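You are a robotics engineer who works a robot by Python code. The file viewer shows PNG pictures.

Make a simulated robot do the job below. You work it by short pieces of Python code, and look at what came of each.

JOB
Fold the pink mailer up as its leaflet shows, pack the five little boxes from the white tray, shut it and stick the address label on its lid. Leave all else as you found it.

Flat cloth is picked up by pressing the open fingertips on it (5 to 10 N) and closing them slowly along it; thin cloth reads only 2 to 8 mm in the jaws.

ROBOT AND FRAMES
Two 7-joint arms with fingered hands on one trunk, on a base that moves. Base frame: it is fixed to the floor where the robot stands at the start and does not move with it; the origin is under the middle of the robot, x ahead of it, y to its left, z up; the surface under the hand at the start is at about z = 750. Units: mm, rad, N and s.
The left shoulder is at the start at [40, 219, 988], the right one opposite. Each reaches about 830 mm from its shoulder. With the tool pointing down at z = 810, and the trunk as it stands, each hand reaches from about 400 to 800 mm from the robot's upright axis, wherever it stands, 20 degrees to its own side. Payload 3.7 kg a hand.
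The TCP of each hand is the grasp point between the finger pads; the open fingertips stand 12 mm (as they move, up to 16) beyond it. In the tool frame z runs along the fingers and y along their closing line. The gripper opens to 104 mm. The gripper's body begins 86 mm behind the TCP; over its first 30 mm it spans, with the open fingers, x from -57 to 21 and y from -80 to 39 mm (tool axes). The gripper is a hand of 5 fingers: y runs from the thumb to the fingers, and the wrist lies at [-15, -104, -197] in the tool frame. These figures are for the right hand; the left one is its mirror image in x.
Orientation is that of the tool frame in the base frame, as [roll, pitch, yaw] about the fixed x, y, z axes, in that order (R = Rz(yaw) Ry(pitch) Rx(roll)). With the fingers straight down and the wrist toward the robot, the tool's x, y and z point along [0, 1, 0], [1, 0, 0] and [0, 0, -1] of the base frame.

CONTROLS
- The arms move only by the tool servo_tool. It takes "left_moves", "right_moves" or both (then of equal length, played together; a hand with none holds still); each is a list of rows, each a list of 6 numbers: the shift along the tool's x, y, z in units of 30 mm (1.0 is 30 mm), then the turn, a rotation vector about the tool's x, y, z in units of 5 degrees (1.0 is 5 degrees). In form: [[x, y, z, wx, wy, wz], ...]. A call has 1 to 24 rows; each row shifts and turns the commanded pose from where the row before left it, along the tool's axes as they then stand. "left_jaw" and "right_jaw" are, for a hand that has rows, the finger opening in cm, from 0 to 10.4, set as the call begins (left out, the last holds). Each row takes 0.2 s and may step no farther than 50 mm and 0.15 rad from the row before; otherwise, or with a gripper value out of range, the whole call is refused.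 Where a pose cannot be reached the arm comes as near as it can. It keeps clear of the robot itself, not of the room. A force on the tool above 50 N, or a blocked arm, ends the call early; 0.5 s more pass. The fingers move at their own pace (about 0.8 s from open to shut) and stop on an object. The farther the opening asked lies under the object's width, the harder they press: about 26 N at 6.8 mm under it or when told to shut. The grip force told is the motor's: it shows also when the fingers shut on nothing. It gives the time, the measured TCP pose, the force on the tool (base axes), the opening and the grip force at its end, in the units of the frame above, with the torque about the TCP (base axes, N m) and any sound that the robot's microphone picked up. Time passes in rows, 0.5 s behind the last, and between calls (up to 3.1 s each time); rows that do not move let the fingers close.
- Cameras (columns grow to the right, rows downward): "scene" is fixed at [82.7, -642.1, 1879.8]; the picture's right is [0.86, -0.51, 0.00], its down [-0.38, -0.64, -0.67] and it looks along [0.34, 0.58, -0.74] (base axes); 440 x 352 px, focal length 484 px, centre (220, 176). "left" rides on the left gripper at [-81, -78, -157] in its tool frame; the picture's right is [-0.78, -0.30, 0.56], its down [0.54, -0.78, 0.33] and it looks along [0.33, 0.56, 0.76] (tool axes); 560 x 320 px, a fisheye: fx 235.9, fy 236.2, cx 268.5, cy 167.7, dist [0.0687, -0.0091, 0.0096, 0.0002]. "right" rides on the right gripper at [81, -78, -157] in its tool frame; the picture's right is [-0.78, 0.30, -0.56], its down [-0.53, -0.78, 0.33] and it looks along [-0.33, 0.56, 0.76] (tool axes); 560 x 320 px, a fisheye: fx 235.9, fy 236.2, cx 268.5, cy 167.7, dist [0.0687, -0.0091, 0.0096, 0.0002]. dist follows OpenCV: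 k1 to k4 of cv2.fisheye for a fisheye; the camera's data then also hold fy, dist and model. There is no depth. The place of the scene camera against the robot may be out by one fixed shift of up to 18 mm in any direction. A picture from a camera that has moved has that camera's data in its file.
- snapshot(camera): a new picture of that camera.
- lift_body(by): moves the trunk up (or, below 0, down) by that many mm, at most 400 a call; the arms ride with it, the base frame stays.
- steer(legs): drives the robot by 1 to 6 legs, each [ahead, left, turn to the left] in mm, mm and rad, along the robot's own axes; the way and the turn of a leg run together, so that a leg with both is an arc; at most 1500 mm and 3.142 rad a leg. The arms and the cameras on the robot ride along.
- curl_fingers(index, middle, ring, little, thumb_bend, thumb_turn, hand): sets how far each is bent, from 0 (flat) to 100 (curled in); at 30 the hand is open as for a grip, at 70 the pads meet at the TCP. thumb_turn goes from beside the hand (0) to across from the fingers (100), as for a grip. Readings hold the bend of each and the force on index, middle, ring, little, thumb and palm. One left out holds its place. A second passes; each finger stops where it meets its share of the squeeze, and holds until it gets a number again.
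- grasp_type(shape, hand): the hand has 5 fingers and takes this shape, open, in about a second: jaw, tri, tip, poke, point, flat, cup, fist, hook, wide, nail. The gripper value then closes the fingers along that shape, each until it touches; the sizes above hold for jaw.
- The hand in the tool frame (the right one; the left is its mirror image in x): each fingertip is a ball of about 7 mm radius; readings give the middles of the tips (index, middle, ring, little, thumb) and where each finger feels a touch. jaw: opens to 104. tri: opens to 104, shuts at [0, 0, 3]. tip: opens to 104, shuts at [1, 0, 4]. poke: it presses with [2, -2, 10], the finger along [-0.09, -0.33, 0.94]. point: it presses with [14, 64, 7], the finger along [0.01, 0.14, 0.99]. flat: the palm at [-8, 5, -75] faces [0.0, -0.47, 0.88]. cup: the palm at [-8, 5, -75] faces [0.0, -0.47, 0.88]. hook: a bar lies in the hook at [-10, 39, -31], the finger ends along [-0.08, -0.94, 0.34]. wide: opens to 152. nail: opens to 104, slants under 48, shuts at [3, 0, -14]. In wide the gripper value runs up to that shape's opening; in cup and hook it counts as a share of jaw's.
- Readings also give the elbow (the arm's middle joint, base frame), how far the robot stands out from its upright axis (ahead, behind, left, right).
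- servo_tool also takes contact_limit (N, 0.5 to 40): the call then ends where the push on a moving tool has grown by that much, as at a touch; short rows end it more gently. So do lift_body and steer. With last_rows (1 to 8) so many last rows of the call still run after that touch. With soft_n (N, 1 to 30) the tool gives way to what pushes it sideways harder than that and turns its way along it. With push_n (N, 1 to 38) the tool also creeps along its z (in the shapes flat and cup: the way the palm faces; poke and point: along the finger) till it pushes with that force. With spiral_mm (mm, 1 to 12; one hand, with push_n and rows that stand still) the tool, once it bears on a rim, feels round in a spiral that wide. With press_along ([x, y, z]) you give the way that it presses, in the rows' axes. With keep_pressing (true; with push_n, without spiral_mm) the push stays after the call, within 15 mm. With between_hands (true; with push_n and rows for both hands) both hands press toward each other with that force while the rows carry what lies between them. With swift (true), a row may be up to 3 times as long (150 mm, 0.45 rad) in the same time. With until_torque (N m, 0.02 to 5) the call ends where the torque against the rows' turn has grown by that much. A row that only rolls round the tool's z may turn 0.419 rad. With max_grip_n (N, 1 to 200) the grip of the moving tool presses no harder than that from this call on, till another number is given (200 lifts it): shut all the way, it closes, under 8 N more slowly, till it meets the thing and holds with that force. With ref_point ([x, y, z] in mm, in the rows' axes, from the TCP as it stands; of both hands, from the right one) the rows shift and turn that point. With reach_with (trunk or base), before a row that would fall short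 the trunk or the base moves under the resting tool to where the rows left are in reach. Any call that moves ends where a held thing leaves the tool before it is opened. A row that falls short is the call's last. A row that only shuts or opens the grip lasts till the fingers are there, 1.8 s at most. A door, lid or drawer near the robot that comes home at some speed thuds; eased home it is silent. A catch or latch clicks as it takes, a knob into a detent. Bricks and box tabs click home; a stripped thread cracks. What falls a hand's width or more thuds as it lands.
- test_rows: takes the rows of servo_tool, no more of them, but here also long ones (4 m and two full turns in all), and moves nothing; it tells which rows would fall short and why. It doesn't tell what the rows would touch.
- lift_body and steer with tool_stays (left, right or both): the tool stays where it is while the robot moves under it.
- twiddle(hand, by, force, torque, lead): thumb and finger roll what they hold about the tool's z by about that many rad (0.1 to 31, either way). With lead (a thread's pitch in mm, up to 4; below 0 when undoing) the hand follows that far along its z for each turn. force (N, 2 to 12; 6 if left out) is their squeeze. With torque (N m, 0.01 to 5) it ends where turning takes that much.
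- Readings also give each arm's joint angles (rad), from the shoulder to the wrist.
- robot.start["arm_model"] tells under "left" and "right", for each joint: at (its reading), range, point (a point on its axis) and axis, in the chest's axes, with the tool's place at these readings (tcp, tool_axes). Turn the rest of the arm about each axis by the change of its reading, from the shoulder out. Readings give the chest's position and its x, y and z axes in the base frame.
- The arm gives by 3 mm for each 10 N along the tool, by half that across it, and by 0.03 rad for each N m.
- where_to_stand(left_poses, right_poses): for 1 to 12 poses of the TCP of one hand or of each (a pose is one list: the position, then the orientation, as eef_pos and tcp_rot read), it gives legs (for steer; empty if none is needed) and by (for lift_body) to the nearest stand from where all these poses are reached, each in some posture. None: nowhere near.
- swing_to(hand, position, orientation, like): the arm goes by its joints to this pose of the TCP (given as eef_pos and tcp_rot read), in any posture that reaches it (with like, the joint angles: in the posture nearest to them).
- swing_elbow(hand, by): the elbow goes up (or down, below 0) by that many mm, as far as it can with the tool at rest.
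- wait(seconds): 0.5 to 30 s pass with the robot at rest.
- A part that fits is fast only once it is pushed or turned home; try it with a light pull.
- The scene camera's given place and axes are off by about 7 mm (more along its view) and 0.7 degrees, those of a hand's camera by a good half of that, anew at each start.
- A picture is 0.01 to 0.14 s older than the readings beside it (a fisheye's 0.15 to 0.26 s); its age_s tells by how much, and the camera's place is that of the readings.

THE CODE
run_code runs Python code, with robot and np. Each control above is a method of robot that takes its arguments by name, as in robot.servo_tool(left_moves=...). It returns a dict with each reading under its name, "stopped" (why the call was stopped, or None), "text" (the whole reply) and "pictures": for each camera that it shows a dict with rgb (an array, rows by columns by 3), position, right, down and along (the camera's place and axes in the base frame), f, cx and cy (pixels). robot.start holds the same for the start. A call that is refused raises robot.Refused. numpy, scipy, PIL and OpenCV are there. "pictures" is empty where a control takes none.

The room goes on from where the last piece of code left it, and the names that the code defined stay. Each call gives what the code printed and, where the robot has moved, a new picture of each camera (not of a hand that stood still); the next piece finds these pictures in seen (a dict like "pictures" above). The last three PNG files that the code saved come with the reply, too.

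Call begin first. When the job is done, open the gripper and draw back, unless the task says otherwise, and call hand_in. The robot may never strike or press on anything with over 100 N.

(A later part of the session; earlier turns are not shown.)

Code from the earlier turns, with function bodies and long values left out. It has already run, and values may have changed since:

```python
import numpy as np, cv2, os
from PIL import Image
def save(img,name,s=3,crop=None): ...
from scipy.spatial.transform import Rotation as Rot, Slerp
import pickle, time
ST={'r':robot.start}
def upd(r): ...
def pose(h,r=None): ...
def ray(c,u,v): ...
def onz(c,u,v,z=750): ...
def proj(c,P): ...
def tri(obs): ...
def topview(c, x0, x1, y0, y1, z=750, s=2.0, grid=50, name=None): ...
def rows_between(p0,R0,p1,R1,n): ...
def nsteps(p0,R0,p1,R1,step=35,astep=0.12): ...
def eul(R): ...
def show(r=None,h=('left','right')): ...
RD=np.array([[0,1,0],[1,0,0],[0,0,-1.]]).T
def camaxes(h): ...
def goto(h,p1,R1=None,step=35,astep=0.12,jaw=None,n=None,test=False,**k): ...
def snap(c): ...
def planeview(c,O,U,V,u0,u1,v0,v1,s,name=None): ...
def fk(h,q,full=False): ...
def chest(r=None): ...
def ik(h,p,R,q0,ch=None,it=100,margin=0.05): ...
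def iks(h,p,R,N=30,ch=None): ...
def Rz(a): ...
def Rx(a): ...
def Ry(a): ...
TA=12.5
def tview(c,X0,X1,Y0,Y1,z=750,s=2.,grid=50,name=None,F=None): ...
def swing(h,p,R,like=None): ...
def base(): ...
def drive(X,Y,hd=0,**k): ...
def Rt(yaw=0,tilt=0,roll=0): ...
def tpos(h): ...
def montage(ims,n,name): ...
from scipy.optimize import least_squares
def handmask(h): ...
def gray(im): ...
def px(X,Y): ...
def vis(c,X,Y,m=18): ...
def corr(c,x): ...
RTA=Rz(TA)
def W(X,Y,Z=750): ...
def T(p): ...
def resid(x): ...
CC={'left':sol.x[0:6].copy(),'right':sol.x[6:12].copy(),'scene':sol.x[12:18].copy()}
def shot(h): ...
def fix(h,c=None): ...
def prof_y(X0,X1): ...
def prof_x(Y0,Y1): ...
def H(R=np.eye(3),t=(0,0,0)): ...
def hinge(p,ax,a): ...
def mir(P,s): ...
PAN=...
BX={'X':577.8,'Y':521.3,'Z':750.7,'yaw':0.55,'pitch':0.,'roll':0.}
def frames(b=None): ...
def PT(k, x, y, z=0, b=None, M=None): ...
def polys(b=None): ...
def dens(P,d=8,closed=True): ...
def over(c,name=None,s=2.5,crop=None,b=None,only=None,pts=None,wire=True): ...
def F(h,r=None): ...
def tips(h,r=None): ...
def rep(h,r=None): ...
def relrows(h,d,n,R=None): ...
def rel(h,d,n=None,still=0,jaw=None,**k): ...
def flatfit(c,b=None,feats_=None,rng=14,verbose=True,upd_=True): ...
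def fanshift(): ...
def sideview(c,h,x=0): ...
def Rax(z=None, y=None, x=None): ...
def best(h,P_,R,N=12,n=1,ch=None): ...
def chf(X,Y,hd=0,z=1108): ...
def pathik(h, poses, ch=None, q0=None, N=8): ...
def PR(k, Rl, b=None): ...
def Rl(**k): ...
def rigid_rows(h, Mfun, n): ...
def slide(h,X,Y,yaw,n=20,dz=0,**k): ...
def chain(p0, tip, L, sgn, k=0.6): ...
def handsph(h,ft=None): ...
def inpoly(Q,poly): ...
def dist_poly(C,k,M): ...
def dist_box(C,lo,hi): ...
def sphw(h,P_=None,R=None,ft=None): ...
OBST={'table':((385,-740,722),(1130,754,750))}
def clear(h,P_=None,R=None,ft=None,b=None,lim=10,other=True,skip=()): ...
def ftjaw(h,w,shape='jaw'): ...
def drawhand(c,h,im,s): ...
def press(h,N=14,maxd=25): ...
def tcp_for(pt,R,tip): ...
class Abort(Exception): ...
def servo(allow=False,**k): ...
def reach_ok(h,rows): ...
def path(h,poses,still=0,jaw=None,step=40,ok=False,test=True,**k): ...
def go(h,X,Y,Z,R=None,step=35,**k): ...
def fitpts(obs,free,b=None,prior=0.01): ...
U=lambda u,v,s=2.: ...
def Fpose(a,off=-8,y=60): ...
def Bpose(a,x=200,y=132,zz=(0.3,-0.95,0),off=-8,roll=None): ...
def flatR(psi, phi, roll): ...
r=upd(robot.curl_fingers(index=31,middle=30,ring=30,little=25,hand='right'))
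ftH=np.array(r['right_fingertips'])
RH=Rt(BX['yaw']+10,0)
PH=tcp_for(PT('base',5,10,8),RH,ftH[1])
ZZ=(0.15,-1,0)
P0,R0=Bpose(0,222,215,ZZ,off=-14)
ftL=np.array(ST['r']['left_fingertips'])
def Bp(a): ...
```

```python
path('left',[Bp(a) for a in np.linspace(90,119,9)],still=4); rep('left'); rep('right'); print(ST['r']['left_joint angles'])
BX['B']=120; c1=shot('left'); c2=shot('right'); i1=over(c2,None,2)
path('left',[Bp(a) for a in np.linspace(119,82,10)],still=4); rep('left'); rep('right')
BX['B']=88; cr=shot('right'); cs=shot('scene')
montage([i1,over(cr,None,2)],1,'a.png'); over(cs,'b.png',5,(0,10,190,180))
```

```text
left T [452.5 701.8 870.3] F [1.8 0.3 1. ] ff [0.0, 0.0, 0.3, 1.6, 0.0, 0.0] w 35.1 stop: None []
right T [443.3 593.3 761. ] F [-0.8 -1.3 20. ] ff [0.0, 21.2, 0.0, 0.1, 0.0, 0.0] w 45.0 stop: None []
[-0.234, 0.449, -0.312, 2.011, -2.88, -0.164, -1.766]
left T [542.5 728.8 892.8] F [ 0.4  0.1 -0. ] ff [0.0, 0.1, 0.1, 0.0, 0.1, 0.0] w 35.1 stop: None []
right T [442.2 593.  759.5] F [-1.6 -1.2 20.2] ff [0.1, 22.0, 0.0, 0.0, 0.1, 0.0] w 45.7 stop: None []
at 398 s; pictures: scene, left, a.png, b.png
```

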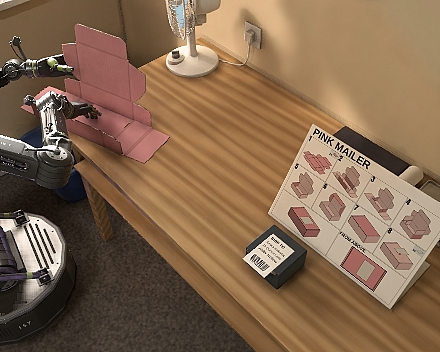

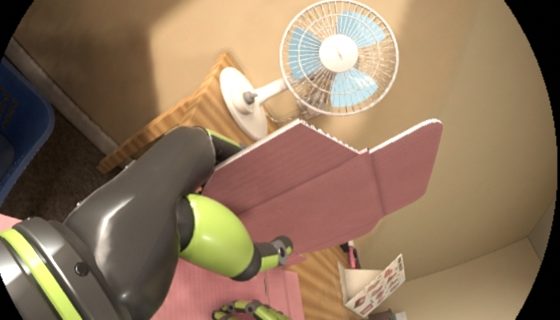

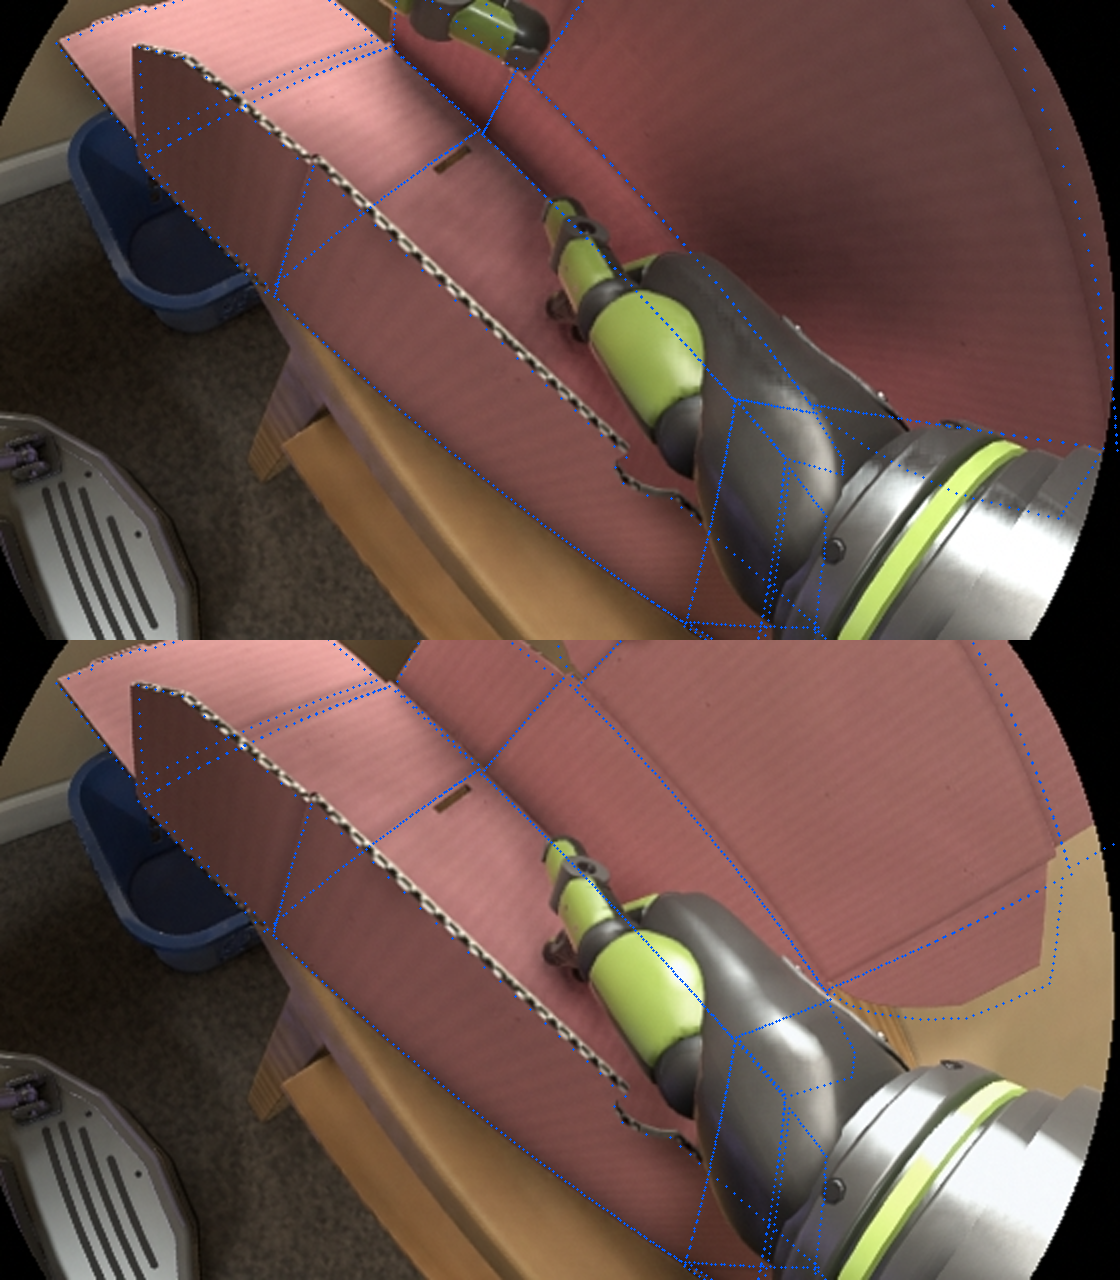

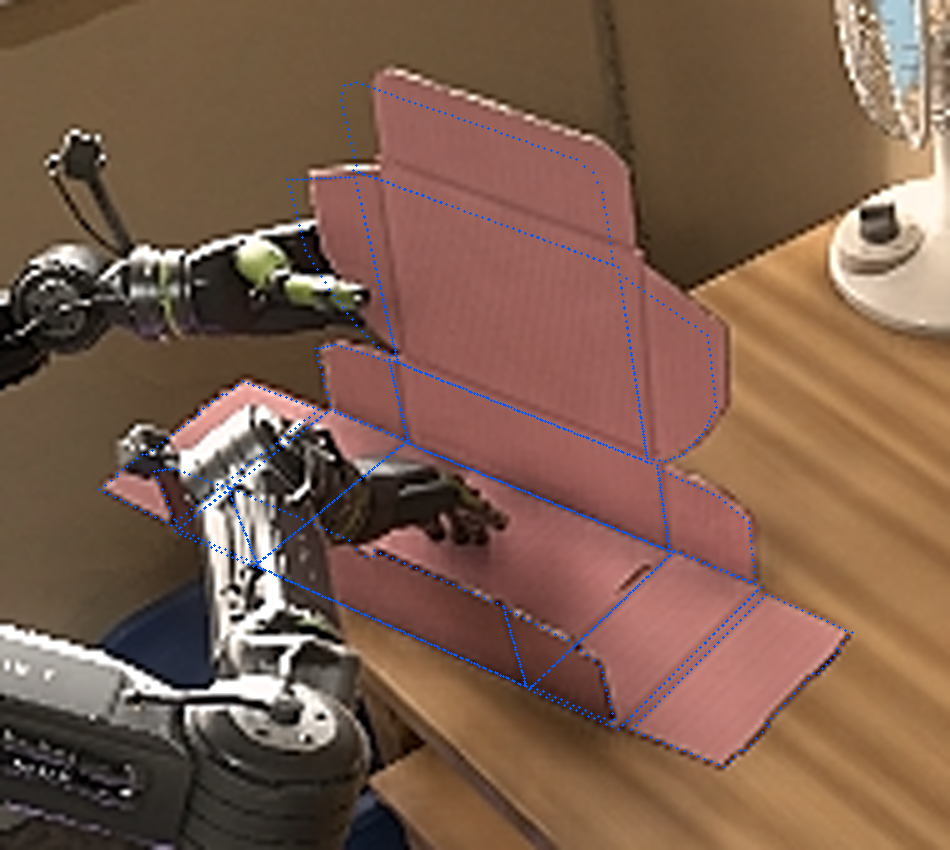

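```python
KEYS=list(PAN)
EP=[] # edge samples: panel, point, tangent, is_crease
for k,(par,p,ax,poly) in PAN.items():
    poly=np.array(poly,float)
    for i in range(len(poly)):
        a,b_=poly[i],poly[(i+1)%len(poly)]; L=np.linalg.norm(b_-a)
        if L<12: continue
        n=max(1,int(L/9))
        for j in range(n): EP.append((KEYS.index(k),*(a+(b_-a)*(j+.5)/n),*((b_-a)/L)))
for sx in (1,-1):
    for sy in (1,-1):
        for x in (30,41,52):
            for y in (115.2,119.4): EP.append((0,sx*x,sy*y,1,0))
EP=np.array(EP); EK=EP[:,0].astype(int)
def epts(b,idx=slice(None)):
    M=frames(b); M=np.array([M[k] for k in KEYS])[EK[idx]]; e=EP[idx]
    return M[:,:3,0]*e[:,1:2]+M[:,:3,1]*e[:,2:3]+M[:,:3,3], M[:,:3,0]*e[:,3:4]+M[:,:3,1]*e[:,4:5]
def visible(c,P_,b,hands):
    o=T(c['position']); D=P_-o; L=np.linalg.norm(D,axis=1); U_=D/L[:,None]; v=np.ones(len(P_),bool)
    for k,M in frames(b).items():
        n=M[:3,2]; t=((M[:3,3]-o)@n)/(U_@n+1e-9); Q=(o+t[:,None]*U_-M[:3,3])@M[:3,:2]
        v&=~(inpoly(Q,np.array(PAN[k][3],float))&(t>0)&(t<L-5))
    for N_,C,r in hands:
        t=U_@(C-o).T; d2=((C-o)**2).sum(1)-t**2
        v&=~((d2<(r+3)**2)&(t>15)&(t<L[:,None]+5)&(np.linalg.norm(C-o,axis=1)>45)).any(1)
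    return v
def shot(h):
    c=corr(snap(h),CC[h]); c['name']=h; c['hands']=[sphw('left'),sphw('right')]
    if h!='scene': c['hand']=h; c['tcp']=pose(h)
    return c
def autofit(cams,free,b=None,rngs=(9,6,4,3,2),verbose=True,only=None):
    b=b or BX; x0=np.array([b[k] for k in free],float); x=x0.copy()
    G=[]
    for c in cams:
        im=cv2.GaussianBlur(np.log(c['rgb'].astype(np.float32)+20),(0,0),0.8); G.append(im)
    for rg in rngs:
        bb=dict(b,**dict(zip(free,x))); P_,Tn=epts(bb); obs=[]
        for c,im in zip(cams,G):
            uv=proj(c,P_@RTA.T); t=proj(c,(P_+Tn)@RTA.T)-uv; sc_=np.linalg.norm(t,axis=1); t/=sc_[:,None]+1e-9; n=np.c_[-t[:,1],t[:,0]]
            Hh,Ww=im.shape[:2]; v=visible(c,P_,bb,c.get('hands',[]))&(uv[:,0]>4)&(uv[:,0]<Ww-5)&(uv[:,1]>4)&(uv[:,1]<Hh-5)
            if only: v&=np.isin(EK,[KEYS.index(k) for k in only])
            if 'hand' in c: v&=np.hypot(uv[:,0]-268.5,uv[:,1]-167.7)<275
            idx=np.where(v)[0]
            if not len(idx): continue
            r_=rg*(0.6 if c['name']=='scene' else 1); s=np.arange(-r_-1,r_+1.01,0.5); pr=0
            for w in (-2,-1,0,1,2):
                q=(uv[idx,None]+s[None,:,None]*n[idx,None]+w*t[idx,None]).astype(np.float32)
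                pr=pr+cv2.remap(im,q[...,0],q[...,1],cv2.INTER_LINEAR)/5
            g=np.linalg.norm(pr[:,4:]-pr[:,:-4],axis=2); ss=s[2:-2]
            j=(g*np.exp(-0.5*(ss/(r_*1.0))**2)).argmax(1); m=g[np.arange(len(j)),j]; ok=(m>0.05)&(j>0)&(j<len(ss)-1)
            obs.append((c,idx[ok],(uv[idx]+ss[j][:,None]*n[idx])[ok],n[idx][ok],np.minimum(m[ok]/0.3,1)**.5*(1.5 if c['name']=='scene' else 1)))
        def res(x_):
            P2,_=epts(dict(b,**dict(zip(free,x_))))
            return np.r_[np.concatenate([((proj(c,P2[i]@RTA.T)-uv)*n).sum(1)*w for c,i,uv,n,w in obs]),0.1*(x_-x0)]
        s_=least_squares(res,x,loss='cauchy',f_scale=max(0.8,rg/4),max_nfev=8); x=s_.x
    b.update(dict(zip(free,map(float,x))))
    if verbose:
        sd=np.sqrt(np.diag(np.linalg.inv(s_.jac.T@s_.jac)))
        print('fit',' '.join('%s=%.1f%s'%(k,v,'?' if d>1.5 else '') for k,v,d in zip(free,x,sd)),'n',[len(o[1]) for o in obs],'med %.2f'%np.median(np.abs(s_.fun)))
def over(c,name=None,s=2.,crop=None,b=None,pts=None,wire=True,hidden=False):
    img=c['rgb']; x0=y0=0; b=b or BX
    if crop: x0,y0,x1,y1=crop; img=img[y0:y1,x0:x1]
    im=cv2.resize(img,None,fx=s,fy=s,interpolation=cv2.INTER_CUBIC).copy()
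    f=lambda P:((proj(c,P@RTA.T)-[x0,y0]+.5)*s-.5)
    if wire:
        P_=np.vstack([dens(P,5) for P in polys(b).values()])
        if not hidden: P_=P_[visible(c,P_,b,c.get('hands',[]))]
        for u,v in f(P_):
            if abs(u)<5000 and abs(v)<5000: cv2.circle(im,(int(round(u)),int(round(v))),1,(0,90,255),-1)
    if pts is not None:
        for u,v in f(np.array(pts,float)): cv2.drawMarker(im,(int(u),int(v)),(255,255,0),cv2.MARKER_CROSS,11,1)
    if name: Image.fromarray(im).save(name)
    return im
BX['B']=85; t0=time.time()
cr=shot('right'); cs=shot('scene')
autofit([cr,cs],['X','Y','yaw','F','B','lid']); print(time.time()-t0)
path('left',[Bp(a) for a in np.linspace(82,123.5,12)],still=4); rep('left')
path('left',[Bp(a) for a in np.linspace(123.5,83,10)],still=4); rep('left')
BX['B']=88; cr=shot('right'); cs=shot('scene'); autofit([cr,cs],['X','Y','yaw','F','B','lid'])
over(cr,'a.png')
```

```text
fit X=493.0 Y=596.9 yaw=16.4 F=90.5 B=81.0 lid=1.9 n [356, 506] med 0.35
2.865971565246582
left T [443.4 698.  860.9] F [ 1.6 -0.5  1.1] ff [0.0, 0.0, 0.6, 1.2, 0.0, 0.1] w 35.2 stop: None []
left T [534.7 726.9 896.6] F [-0.1  0.1 -0.3] ff [0.0, 0.0, 0.0, 0.0, 0.0, 0.1] w 35.2 stop: None []
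fit X=492.2 Y=596.7 yaw=16.3 F=90.2 B=92.6 lid=0.5 n [327, 504] med 0.35
at 405 s; pictures: scene, left, a.png
```

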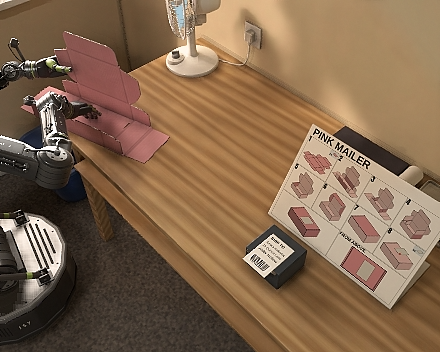

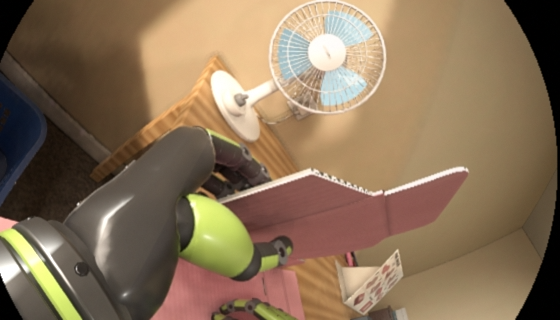

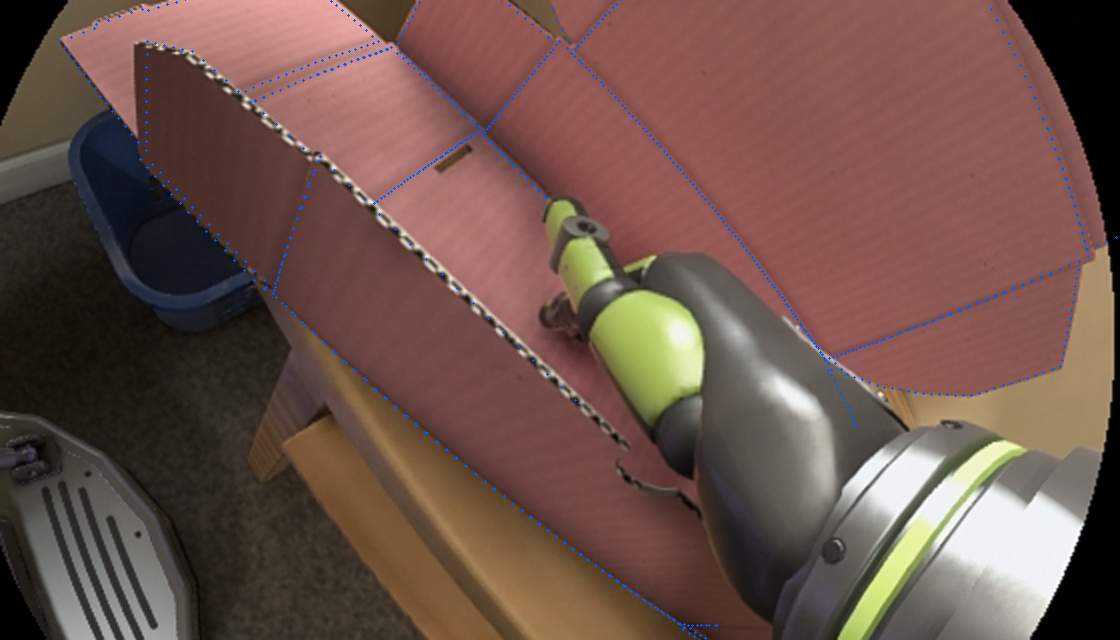

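```python
path('left',[Bp(a) for a in np.linspace(83,71,10)],still=4); rep('left')
BX['B']=86; autofit([shot('right'),shot('scene')],['B','lid'])
path('left',[Bp(a) for a in np.linspace(71,81,8)],still=4); rep('left')
cr=shot('right'); cs=shot('scene'); autofit([cr,cs],['X','Y','yaw','F','B','lid'])
```

```text
left T [563.8 734.8 887.5] F [-0.1  0.2 -0.2] ff [0.1, 0.1, 0.0, 0.0, 0.1, 0.0] w 35.2 stop: None []
fit B=84.1 lid=-0.1 n [342, 504] med 0.39
left T [543.1 727.4 894.5] F [-0.   0.1  0. ] ff [0.0, 0.0, 0.1, 0.0, 0.1, 0.1] w 35.2 stop: None []
fit X=492.6 Y=595.3 yaw=16.8 F=90.6 B=84.0 lid=0.3 n [344, 513] med 0.32
at 411 s; pictures: scene, left
```

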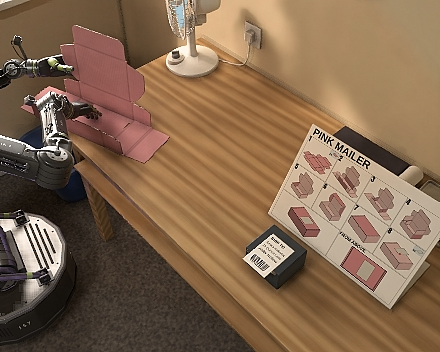

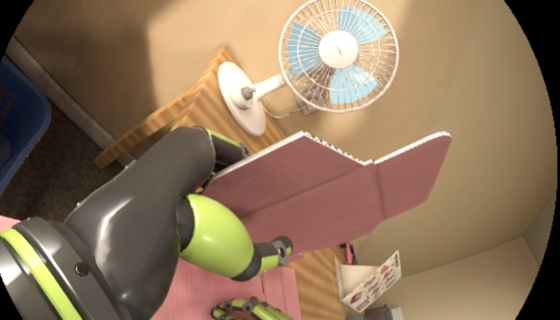

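```python
path('left',[Bp(a) for a in np.linspace(81,87,8)],still=2)
path('left',[Bp(a) for a in np.linspace(87,82,4)],still=2)
ey=PT('base',0,1)-PT('base',0,0); ex=PT('base',1,0)-PT('base',0,0)
go('left',*(tpos('left')+ey*100),step=20)
BX['B']=88; cr=shot('right'); cs=shot('scene'); cl=shot('left'); autofit([cr,cs,cl],['X','Y','yaw','F','B','lid','fL','eBL','eFL'])
over(cl,'a.png'); print(tpos('left'),ST['r']['left_joint angles'])
```

```text
fit X=493.9 Y=595.1 yaw=16.4 F=90.5 B=90.2 lid=-0.5 fL=2.7 eBL=2.2 eFL=-2.7 n [347, 530, 270] med 0.30
[510.8 821.3 893.2] [-0.284, 0.747, -0.038, 2.053, -1.77, 0.108, -2.025]
at 418 s; pictures: scene, left, a.png
```

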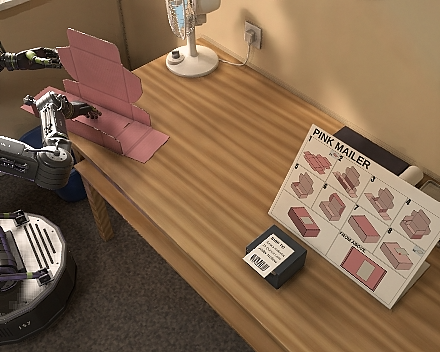

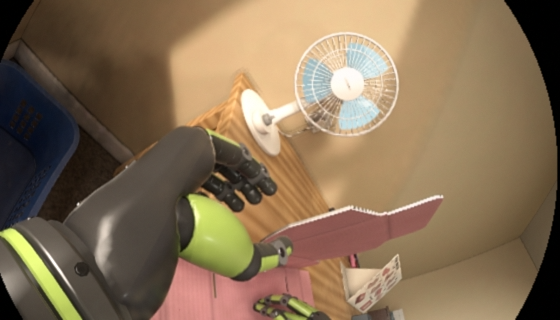

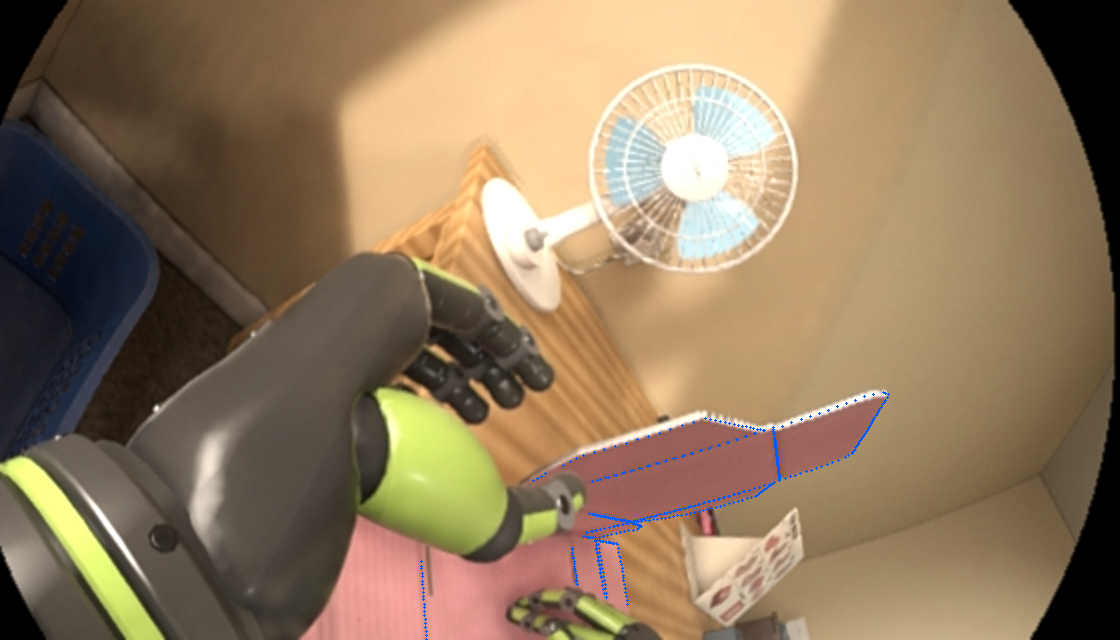

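```python
BX.update(fL=0,eBL=0,eFL=0,lid=0)
_hs=handsph; _cache={}
def handsph(h,ft=None):
    ft=np.array(ST['r'][h+'_fingertips'] if ft is None else ft,float); key=(h,ft.tobytes())
    if key not in _cache: _cache[key]=_hs(h,ft)
    return _cache[key]
def mft(h,f):
    f=np.array(f,float).copy()
    if h=='left': f[:,0]*=-1
    return f
FT={'poke':[[2,2,4],[-9.6,-3.8,-45],[-24.8,-7.3,-54],[-38,-7.8,-59],[9,0,-39]],'point':[[14.1,63.1,0.4],[-10.2,-7,-56.6],[-24.7,-10.2,-61.9],[-37.9,-10.1,-66.5],[19.1,30.4,-27.2]]}
def minclear(h,P_,R,ft,b,allow={},other=None):
    N_,C,r=sphw(h,P_,R,ft); best=(99,None,None)
    for k,M in frames(b).items():
        d=dist_poly(C,k,M)-r
        if k in allow: d=np.where(np.isin(N_,allow[k]),99,d)
        i=d.argmin()
        if d[i]<best[0]: best=(float(d[i]),k,str(N_[i]))
    for k,(lo,hi) in OBST.items():
        d=dist_box(C,lo,hi)-r
        if k in allow: d=np.where(np.isin(N_,allow[k]),99,d)
        i=d.argmin()
        if d[i]<best[0]: best=(float(d[i]),k,str(N_[i]))
    if other is not None:
        N2,C2,r2=other; D=np.linalg.norm(C[::2,None]-C2[::2],axis=2)-r[::2,None]-r2[::2]-8; i,j=np.unravel_index(D.argmin(),D.shape)
        if D[i,j]<best[0]: best=(float(D[i,j]),'hand:'+str(N2[::2][j]),str(N_[::2][i]))
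    return best
def Rb(yaw,tilt=0,roll=0):  # relative to the box; roll leans the tool sideways
    return Rz(TA+BX['yaw']+yaw)@Rx(roll)@RD@Rx(-tilt)
def earpose(h,k,a,R,ft,rad=58,hgt=32,off=-8,b=None):
    s=1 if k[-1]=='L' else -1; sx=1 if k[1]=='B' else -1; b=dict(b or BX,**{k:a})
    return tcp_for(PT(k,sx*(79.2+hgt),s*(120+rad),off,b),R,ft[0]),b
def search_ear(h,k,b0,other,yaws,n=5):
    out=[]
    for shp in ('poke','point'):
        ft=mft(h,FT[shp])
        for yaw in yaws:
            for tilt in (0,15,30,45):
                R=Rb(yaw,tilt); w=(99,)
                for a in (0,45,90,126):
                    P_,b=earpose(h,k,a,R,ft,b=b0); m=minclear(h,P_,R,ft,b,{k:['index3']},other)+(a,)
                    if m[0]<w[0]: w=m
                    if w[0]<0: break
                out.append((round(w[0],1),shp,yaw,tilt,w[1:]))
    out.sort(key=lambda x:-x[0]); 
    for o in out[:n]: print(k,o)
t0=time.time()
PH=tcp_for(PT('base',5,-45,8),RH,ftH[1]); oth=sphw('right',PH,RH,ftH)
search_ear('left','eFL',BX,oth,(0,-20,-40,-60,-80),n=8)
search_ear('left','eBL',dict(BX,eFL=90),oth,(0,-20,-40,-60,-80),n=8); print(time.time()-t0)
```

```text
eFL (3.3, 'point', -60, 30, ('eFL', 'index2', 0))
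eFL (1.2, 'point', -60, 15, ('eFL', 'index2', 0))
eFL (-0.0, 'point', -20, 0, ('eFL', 'index2', 0))
eFL (-0.1, 'point', -80, 30, ('eFL', 'index2', 0))
eFL (-0.2, 'poke', 0, 45, ('eFL', 'index2', 45))
eFL (-0.5, 'poke', -40, 45, ('eFL', 'index2', 90))
eFL (-0.6, 'point', -40, 0, ('eFL', 'index2', 0))
eFL (-0.9, 'point', -80, 15, ('eFL', 'index2', 0))
eBL (-1.2, 'point', -80, 15, ('eBL', 'index2', 0))
eBL (-1.7, 'poke', -40, 30, ('eBL', 'index2', 0))
eBL (-1.7, 'point', -60, 0, ('eBL', 'index2', 0))
eBL (-1.9, 'poke', -20, 30, ('eBL', 'middle2', 0))
eBL (-2.0, 'point', -80, 30, ('eBL', 'index2', 0))
eBL (-2.2, 'poke', -40, 15, ('fL', 'palm', 0))
eBL (-2.3, 'poke', 0, 30, ('eBL', 'middle2', 0))
eBL (-2.6, 'poke', -60, 30, ('eBL', 'index2', 0))
1.0235180854797363
at 418 s; pictures: none, as the robot has not moved
```

```python
def search_ear(h,k,b0,other,yaws,n=5):
    out=[]
    for shp in ('poke','point'):
        ft=mft(h,FT[shp])
        for yaw in yaws:
            for tilt in (0,15,30,45):
              for hgt in (30,45):
                R=Rb(yaw,tilt); w=(99,); pen=0
                for a in (0,45,90,126):
                    P_,b=earpose(h,k,a,R,ft,b=b0,hgt=hgt); m=minclear(h,P_,R,ft,b,{k:['index3','index2']},other)+(a,)
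                    if m[0]<w[0]: w=m
                    if w[0]<0: break
                N_,C,r=sphw(h,P_,R,ft); pen=(dist_poly(C,k,frames(b)[k])-r).min()
                out.append((round(w[0],1),shp,yaw,tilt,hgt,w[1:],round(float(pen))))
    out.sort(key=lambda x:-x[0]); 
    for o in out[:n]: print(k,o)
search_ear('left','eFL',BX,oth,(0,-20,-40,-60,-80),n=8)
search_ear('left','eBL',dict(BX,eFL=90),oth,(0,-20,-40,-60,-80),n=10)
```

```text
eFL (17.1, 'point', -80, 15, 45, ('eFL', 'index1', 0), 0)
eFL (16.4, 'point', -80, 30, 45, ('eFL', 'index1', 0), 0)
eFL (14.9, 'point', -80, 0, 45, ('eFL', 'index1', 0), 0)
eFL (12.8, 'point', -60, 30, 45, ('eFL', 'thumb3', 126), 0)
eFL (12.6, 'point', -60, 30, 30, ('eFL', 'index1', 126), 0)
eFL (11.3, 'point', -60, 15, 45, ('eFL', 'thumb3', 126), 0)
eFL (9.1, 'poke', -80, 30, 45, ('eFL', 'middle2', 0), -4)
eFL (9.1, 'poke', -80, 45, 45, ('eFL', 'middle2', 0), 0)
eBL (15.1, 'point', -80, 30, 45, ('eBL', 'index1', 0), 0)
eBL (8.1, 'point', -60, 0, 45, ('fL', 'palm', 126), 0)
eBL (5.4, 'point', -80, 45, 45, ('iL', 'thumb1', 90), 0)
eBL (4.9, 'point', -80, 30, 30, ('eBL', 'index1', 0), 0)
eBL (3.0, 'point', -60, 15, 45, ('eFL', 'thumb3', 126), 0)
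eBL (1.4, 'point', -20, 0, 45, ('eFL', 'thumb2', 126), 0)
eBL (1.2, 'poke', -60, 30, 45, ('eFL', 'thumb2', 126), -3)
eBL (1.1, 'point', -60, 45, 45, ('eFL', 'thumb3', 126), 0)
eBL (1.0, 'point', -60, 30, 30, ('eFL', 'thumb3', 126), 0)
eBL (0.9, 'point', -60, 30, 45, ('eFL', 'thumb3', 126), 0)
at 418 s; pictures: none, as the robot has not moved
```

```python
def hold(h,x,y,R,N=18,tip=1,lift=10):
    ft=np.array(ST['r'][h+'_fingertips']); P_=tcp_for(PT('base',x,y,8),R,ft[tip])
    go(h,*(P_+[0,0,lift]),R,step=20); return press(h,N,maxd=lift+12)
rel('right',[0,0,14],n=2); hold('right',5,-45,RH,16)
ftP=mft('left',FT['point']); RE=Rb(-80,30)
ps=[(earpose('left',k,a,RE,ftP,hgt=42)[0],RE) for k in('eFL','eBL') for a in (-15,45,90,126)]
res=pathik('left',ps); print(res)
go('left',450,950,1000)
Ps=np.array([420,930,980.]); q,e=ik('left',W(*Ps),RE,res[1]); print(q,e)
upd(robot.grasp_type(shape='point',hand='left'))
r=swing('left',W(*Ps),RE,q); print(r['left_joint angles']); ftP=np.array(r['left_fingertips']); print(ftP)
P0=earpose('left','eFL',-12,RE,ftP,hgt=42)[0]
go('left',*(P0+[0,0,70])); go('left',*P0,step=15); rep('left'); rep('right')
cl=shot('left'); cr=shot('right'); autofit([cr,cl,shot('scene')],['X','Y','yaw','F','B'])
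montage([over(cl),over(cr)],1,'a.png')
```

```text
right T [458.2 537.4 761.7] F [-2.3 -2.2 12.5] ff [0.0, 14.7, 0.0, 0.1, 0.0, 0.0] w 45.3 stop: None []
(0.05, [-0.21, -0.35, 0.68, 2.28, -2.06, 1.8, 1.83], [0.18, -0.26, 0.54, 1.89, -2.29, 1.66, 1.89])
[ 0.3  0.5  0.8  2.1 -1.5  2.   2.6] 0.0006191959005809998
[-0.707, 1.133, 0.949, 2.145, -0.988, 0.993, 2.342]
[[-14.6  62.9  -0.2]
 [  9.7  -6.8 -58.6]
 [ 24.7  -9.5 -63. ]
 [ 36.8 -10.  -66.8]
 [-17.   31.2 -26.9]]
left T [338.8 790.2 763.5] F [ 0.5 -0.5  0.1] ff [0.0, 0.0, 0.0, 0.0, 0.0, 0.0] w 96.1 stop: None []
right T [459.3 538.8 761.6] F [ 0.2 -0.1 13.3] ff [1.3, 12.2, 0.0, 0.0, 0.1, 0.1] w 45.9 stop: None []
fit X=492.9 Y=595.6 yaw=16.9 F=91.2 B=89.2 n [300, 358, 503] med 0.36
at 437 s; pictures: scene, right, left, a.png
```

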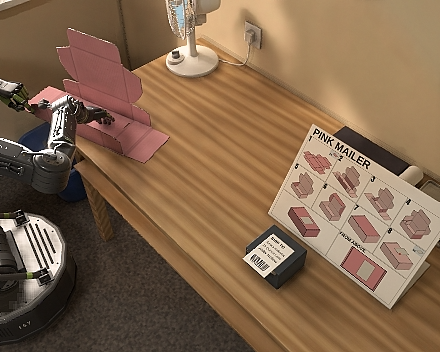

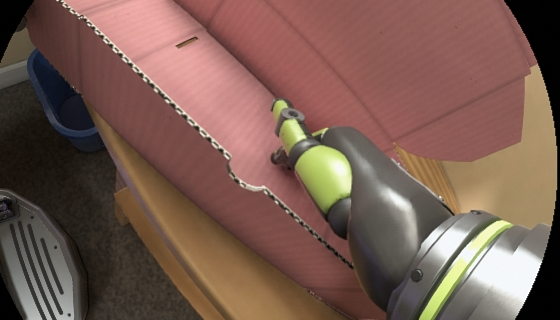

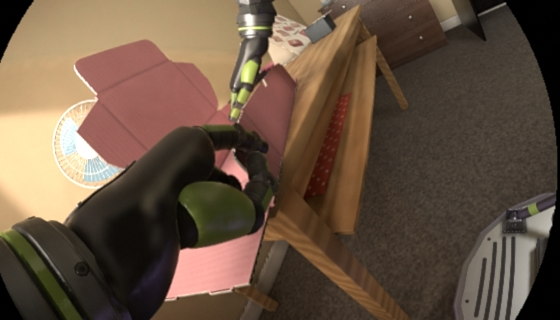

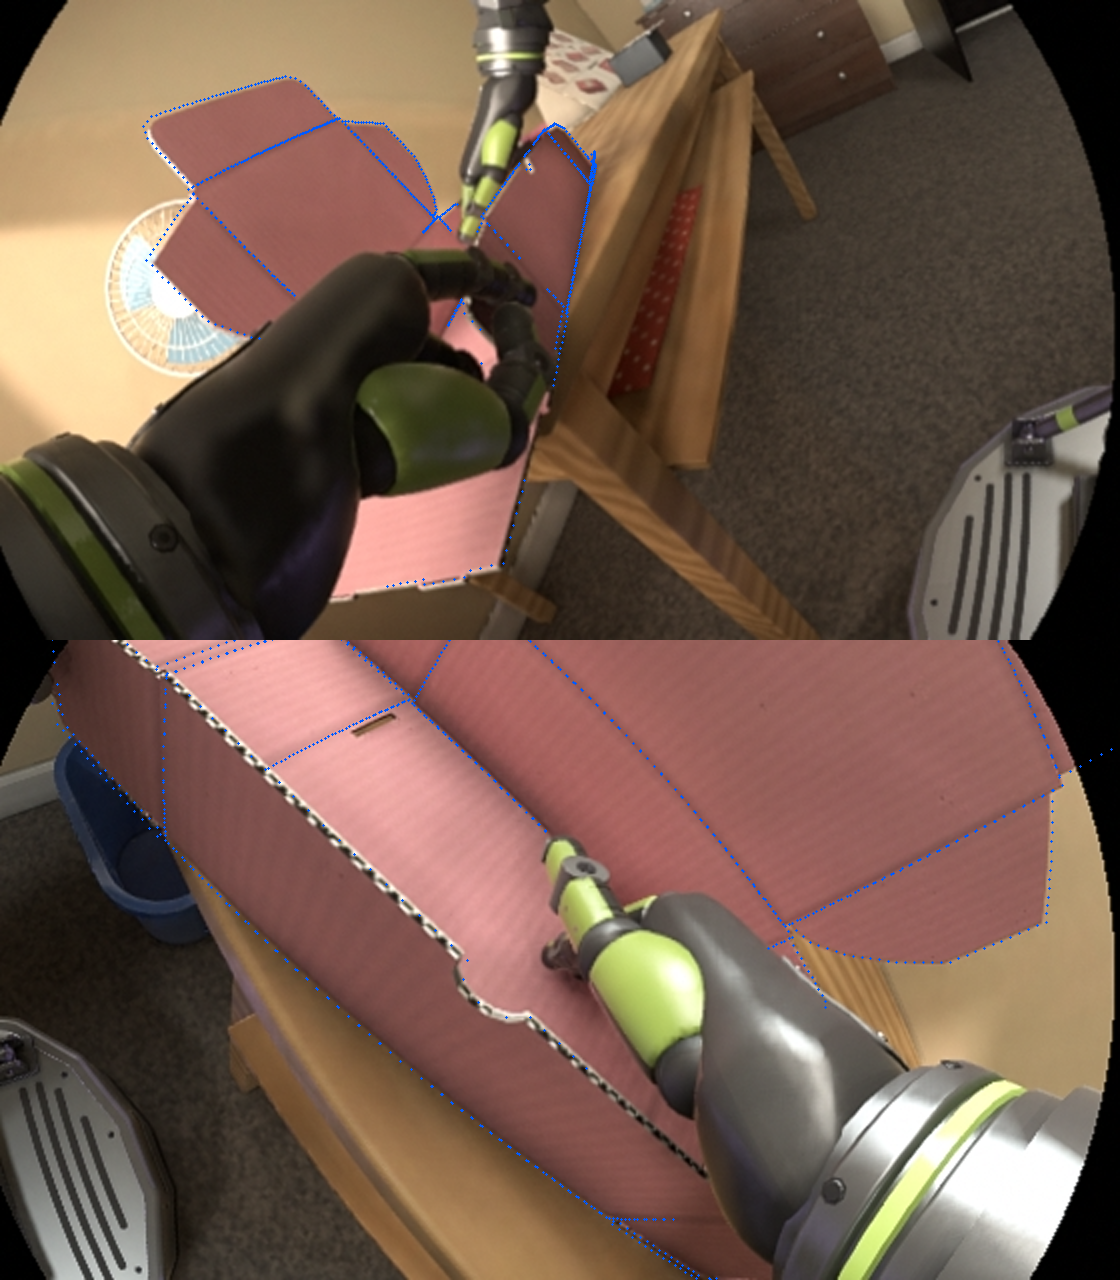

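```python
print(ST['r']['left_joint angles'],T(ST['r']['left_elbow']))
def EPo(h,k,a,R,ft): return (earpose(h,k,a,R,ft,hgt=40)[0],R)
path('left',[EPo('left','eFL',a,RE,ftP) for a in np.linspace(-12,60,10)],still=3); rep('left')
path('left',[EPo('left','eFL',a,RE,ftP) for a in np.linspace(60,124,10)],still=3); rep('left'); print(ST['r']['left_joint angles'],T(ST['r']['left_elbow']))
BX['eFL']=124; cl=shot('left'); cr=shot('right'); autofit([cr,cl],['F','eFL']); i1=over(cr)
path('left',[EPo('left','eFL',a,RE,ftP) for a in np.linspace(124,70,14)],still=3); rep('left')
BX['eFL']=92; cl=shot('left'); cr=shot('right'); autofit([cr,cl,shot('scene')],['X','Y','yaw','F','eFL'])
montage([i1,over(cr)],1,'a.png')
```

```text
[-0.546, 1.082, -0.195, 2.281, -1.628, 0.232, 2.292] [  89.9 1184.1  966.7]
left T [406.4 792.5 757.5] F [-0.6  0.3 -0.2] ff [0.6, 0.1, 0.1, 0.0, 0.0, 0.0] w 96.1 stop: None []
left T [431.  732.2 758.7] F [0.1 1.3 0. ] ff [0.8, 0.0, 0.0, 0.0, 0.0, 0.1] w 0.0 stop: None []
[-0.005, 0.841, -0.456, 2.051, -1.885, 0.483, 2.569] [ 157.7 1119.4  886. ]
fit F=88.4 eFL=124.4 n [256, 441] med 0.41
left T [410.2 784.  760.8] F [0.2 0.4 0.3] ff [0.1, 0.0, 0.0, 0.0, 0.0, 0.0] w 0.0 stop: None []
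fit X=494.8 Y=596.0 yaw=16.3 F=84.5 eFL=85.7 n [331, 418, 495] med 0.33
at 448 s; pictures: scene, left, a.png
```

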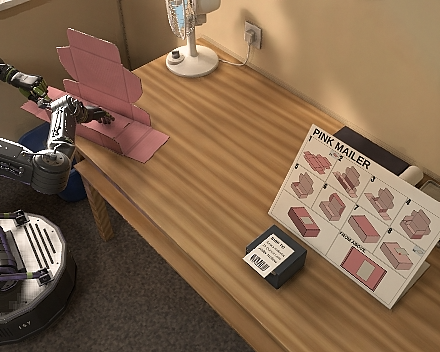

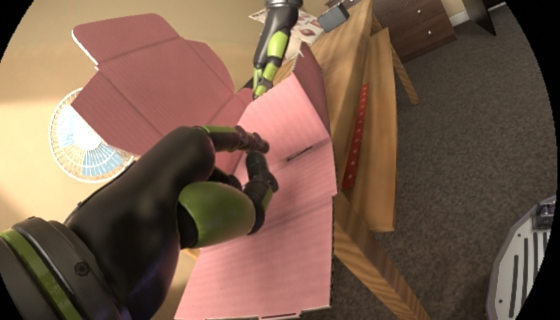

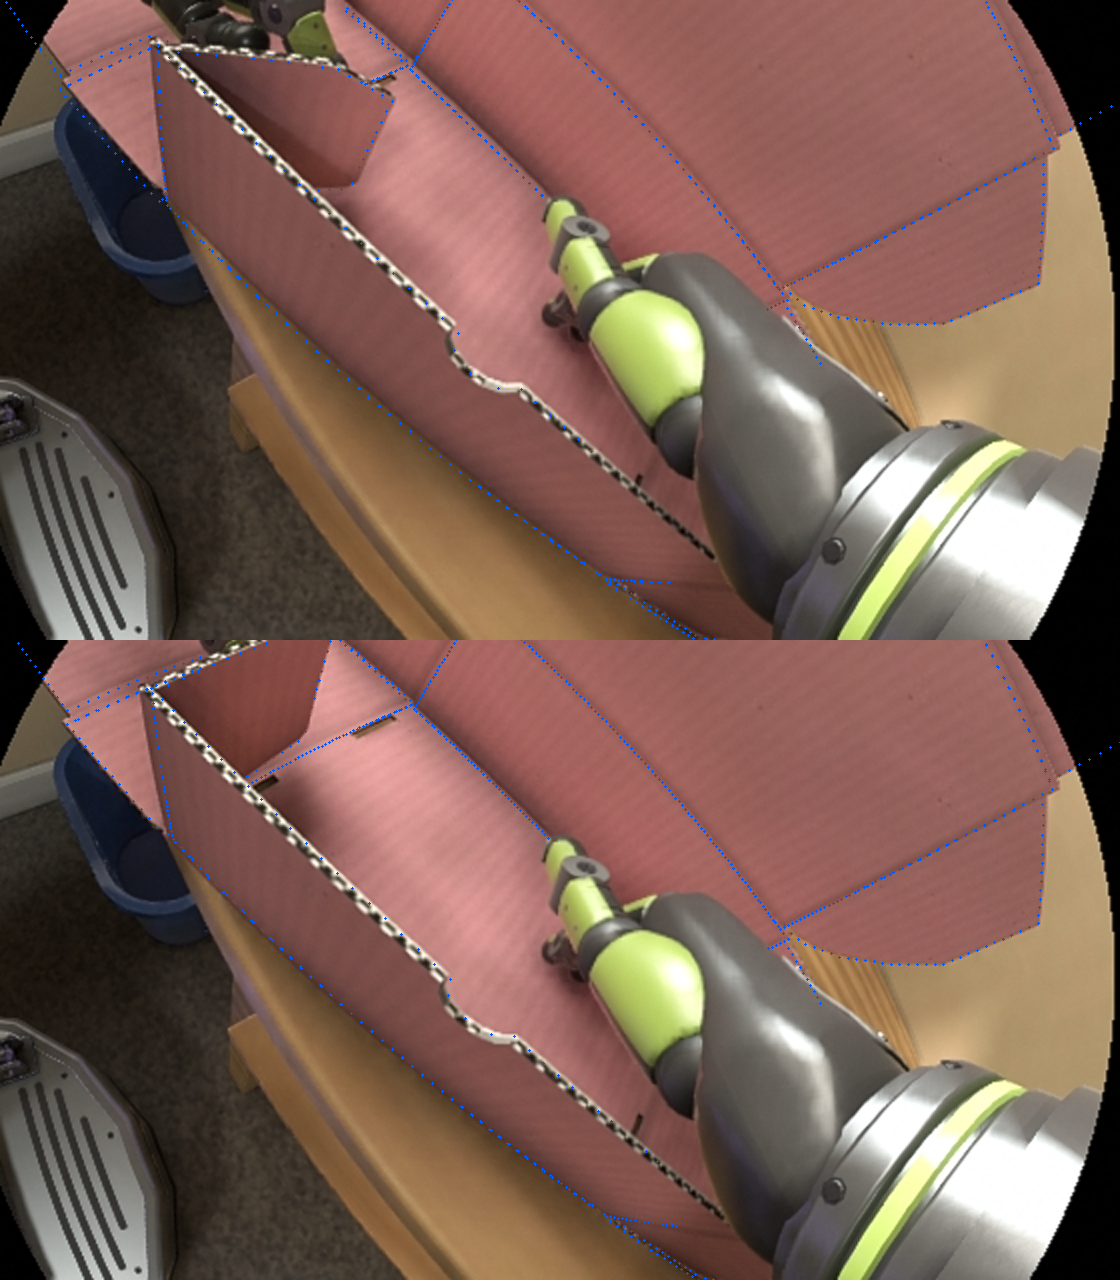

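```python
def checkpath(h,poses,ft=None,b=None,allow={},other=True,step=12,lim=3):
    p,R=pose(h); pk,Rk=T(p),R; worst=(99,)
    oth=sphw('left' if h=='right' else 'right') if other is True else (other or None)
    for j,(P_,R_) in enumerate(poses):
        n=nsteps(pk,Rk,np.array(P_),R_,step,0.1); sl=Slerp([0,1],Rot.from_matrix([Rk,R_]))
        for i in range(1,n+1):
            m=minclear(h,pk+(np.array(P_)-pk)*i/n,sl(i/n).as_matrix(),ft,b or BX,allow,oth)
            if m[0]<worst[0]: worst=m+(j,i,n)
        pk,Rk=np.array(P_),R_
    if worst[0]<lim: raise Abort('clearance %s'%(worst,))
    return worst
def safe(h,poses,allow={},lim=3,ft=None,**k):
    w=checkpath(h,poses,allow=allow,lim=lim,ft=ft); return path(h,poses,**k)
def tipto(x,y,z,R,tip): return (tcp_for(PT('base',x,y,z),R,tip),R)
safe('left',[tipto(-10,220,42,RE,ftP[0]),tipto(100,220,42,RE,ftP[0]),EPo('left','eBL',-12,RE,ftP)],step=20)
path('left',[EPo('left','eBL',a,RE,ftP) for a in np.linspace(-12,60,10)],still=3); rep('left')
path('left',[EPo('left','eBL',a,RE,ftP) for a in np.linspace(60,125,10)],still=3); rep('left')
BX['eBL']=125; cl=shot('left'); cr=shot('right'); autofit([cr,cl],['F','B','eBL']); i1=over(cr)
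path('left',[EPo('left','eBL',a,RE,ftP) for a in np.linspace(125,65,14)],still=3); rep('left')
BX['eBL']=88; cl=shot('left'); cr=shot('right'); autofit([cr,cl,shot('scene')],['X','Y','yaw','F','B','eFL','eBL'])
montage([i1,over(cr)],1,'a.png')
```

```text
left T [474.9 808.3 759.3] F [ 0.3  1.1 -0.3] ff [1.0, 0.1, 0.0, 0.1, 0.0, 0.1] w 0.0 stop: None []
left T [483.5 749.5 758.9] F [-0.6  0.7  0.3] ff [0.8, 0.1, 0.0, 0.1, 0.0, 0.0] w 96.1 stop: None []
fit F=83.3 B=90.1 eBL=127.2 n [269, 351] med 0.37
left T [471.  803.8 759.6] F [ 0.2 -0.1  0.1] ff [0.0, 0.1, 0.0, 0.0, 0.0, 0.1] w 96.1 stop: None []
fit X=493.7 Y=595.1 yaw=17.4 F=84.0 B=87.4 eFL=85.8 eBL=89.5 n [326, 434, 459] med 0.37
at 463 s; pictures: scene, left, a.png
```

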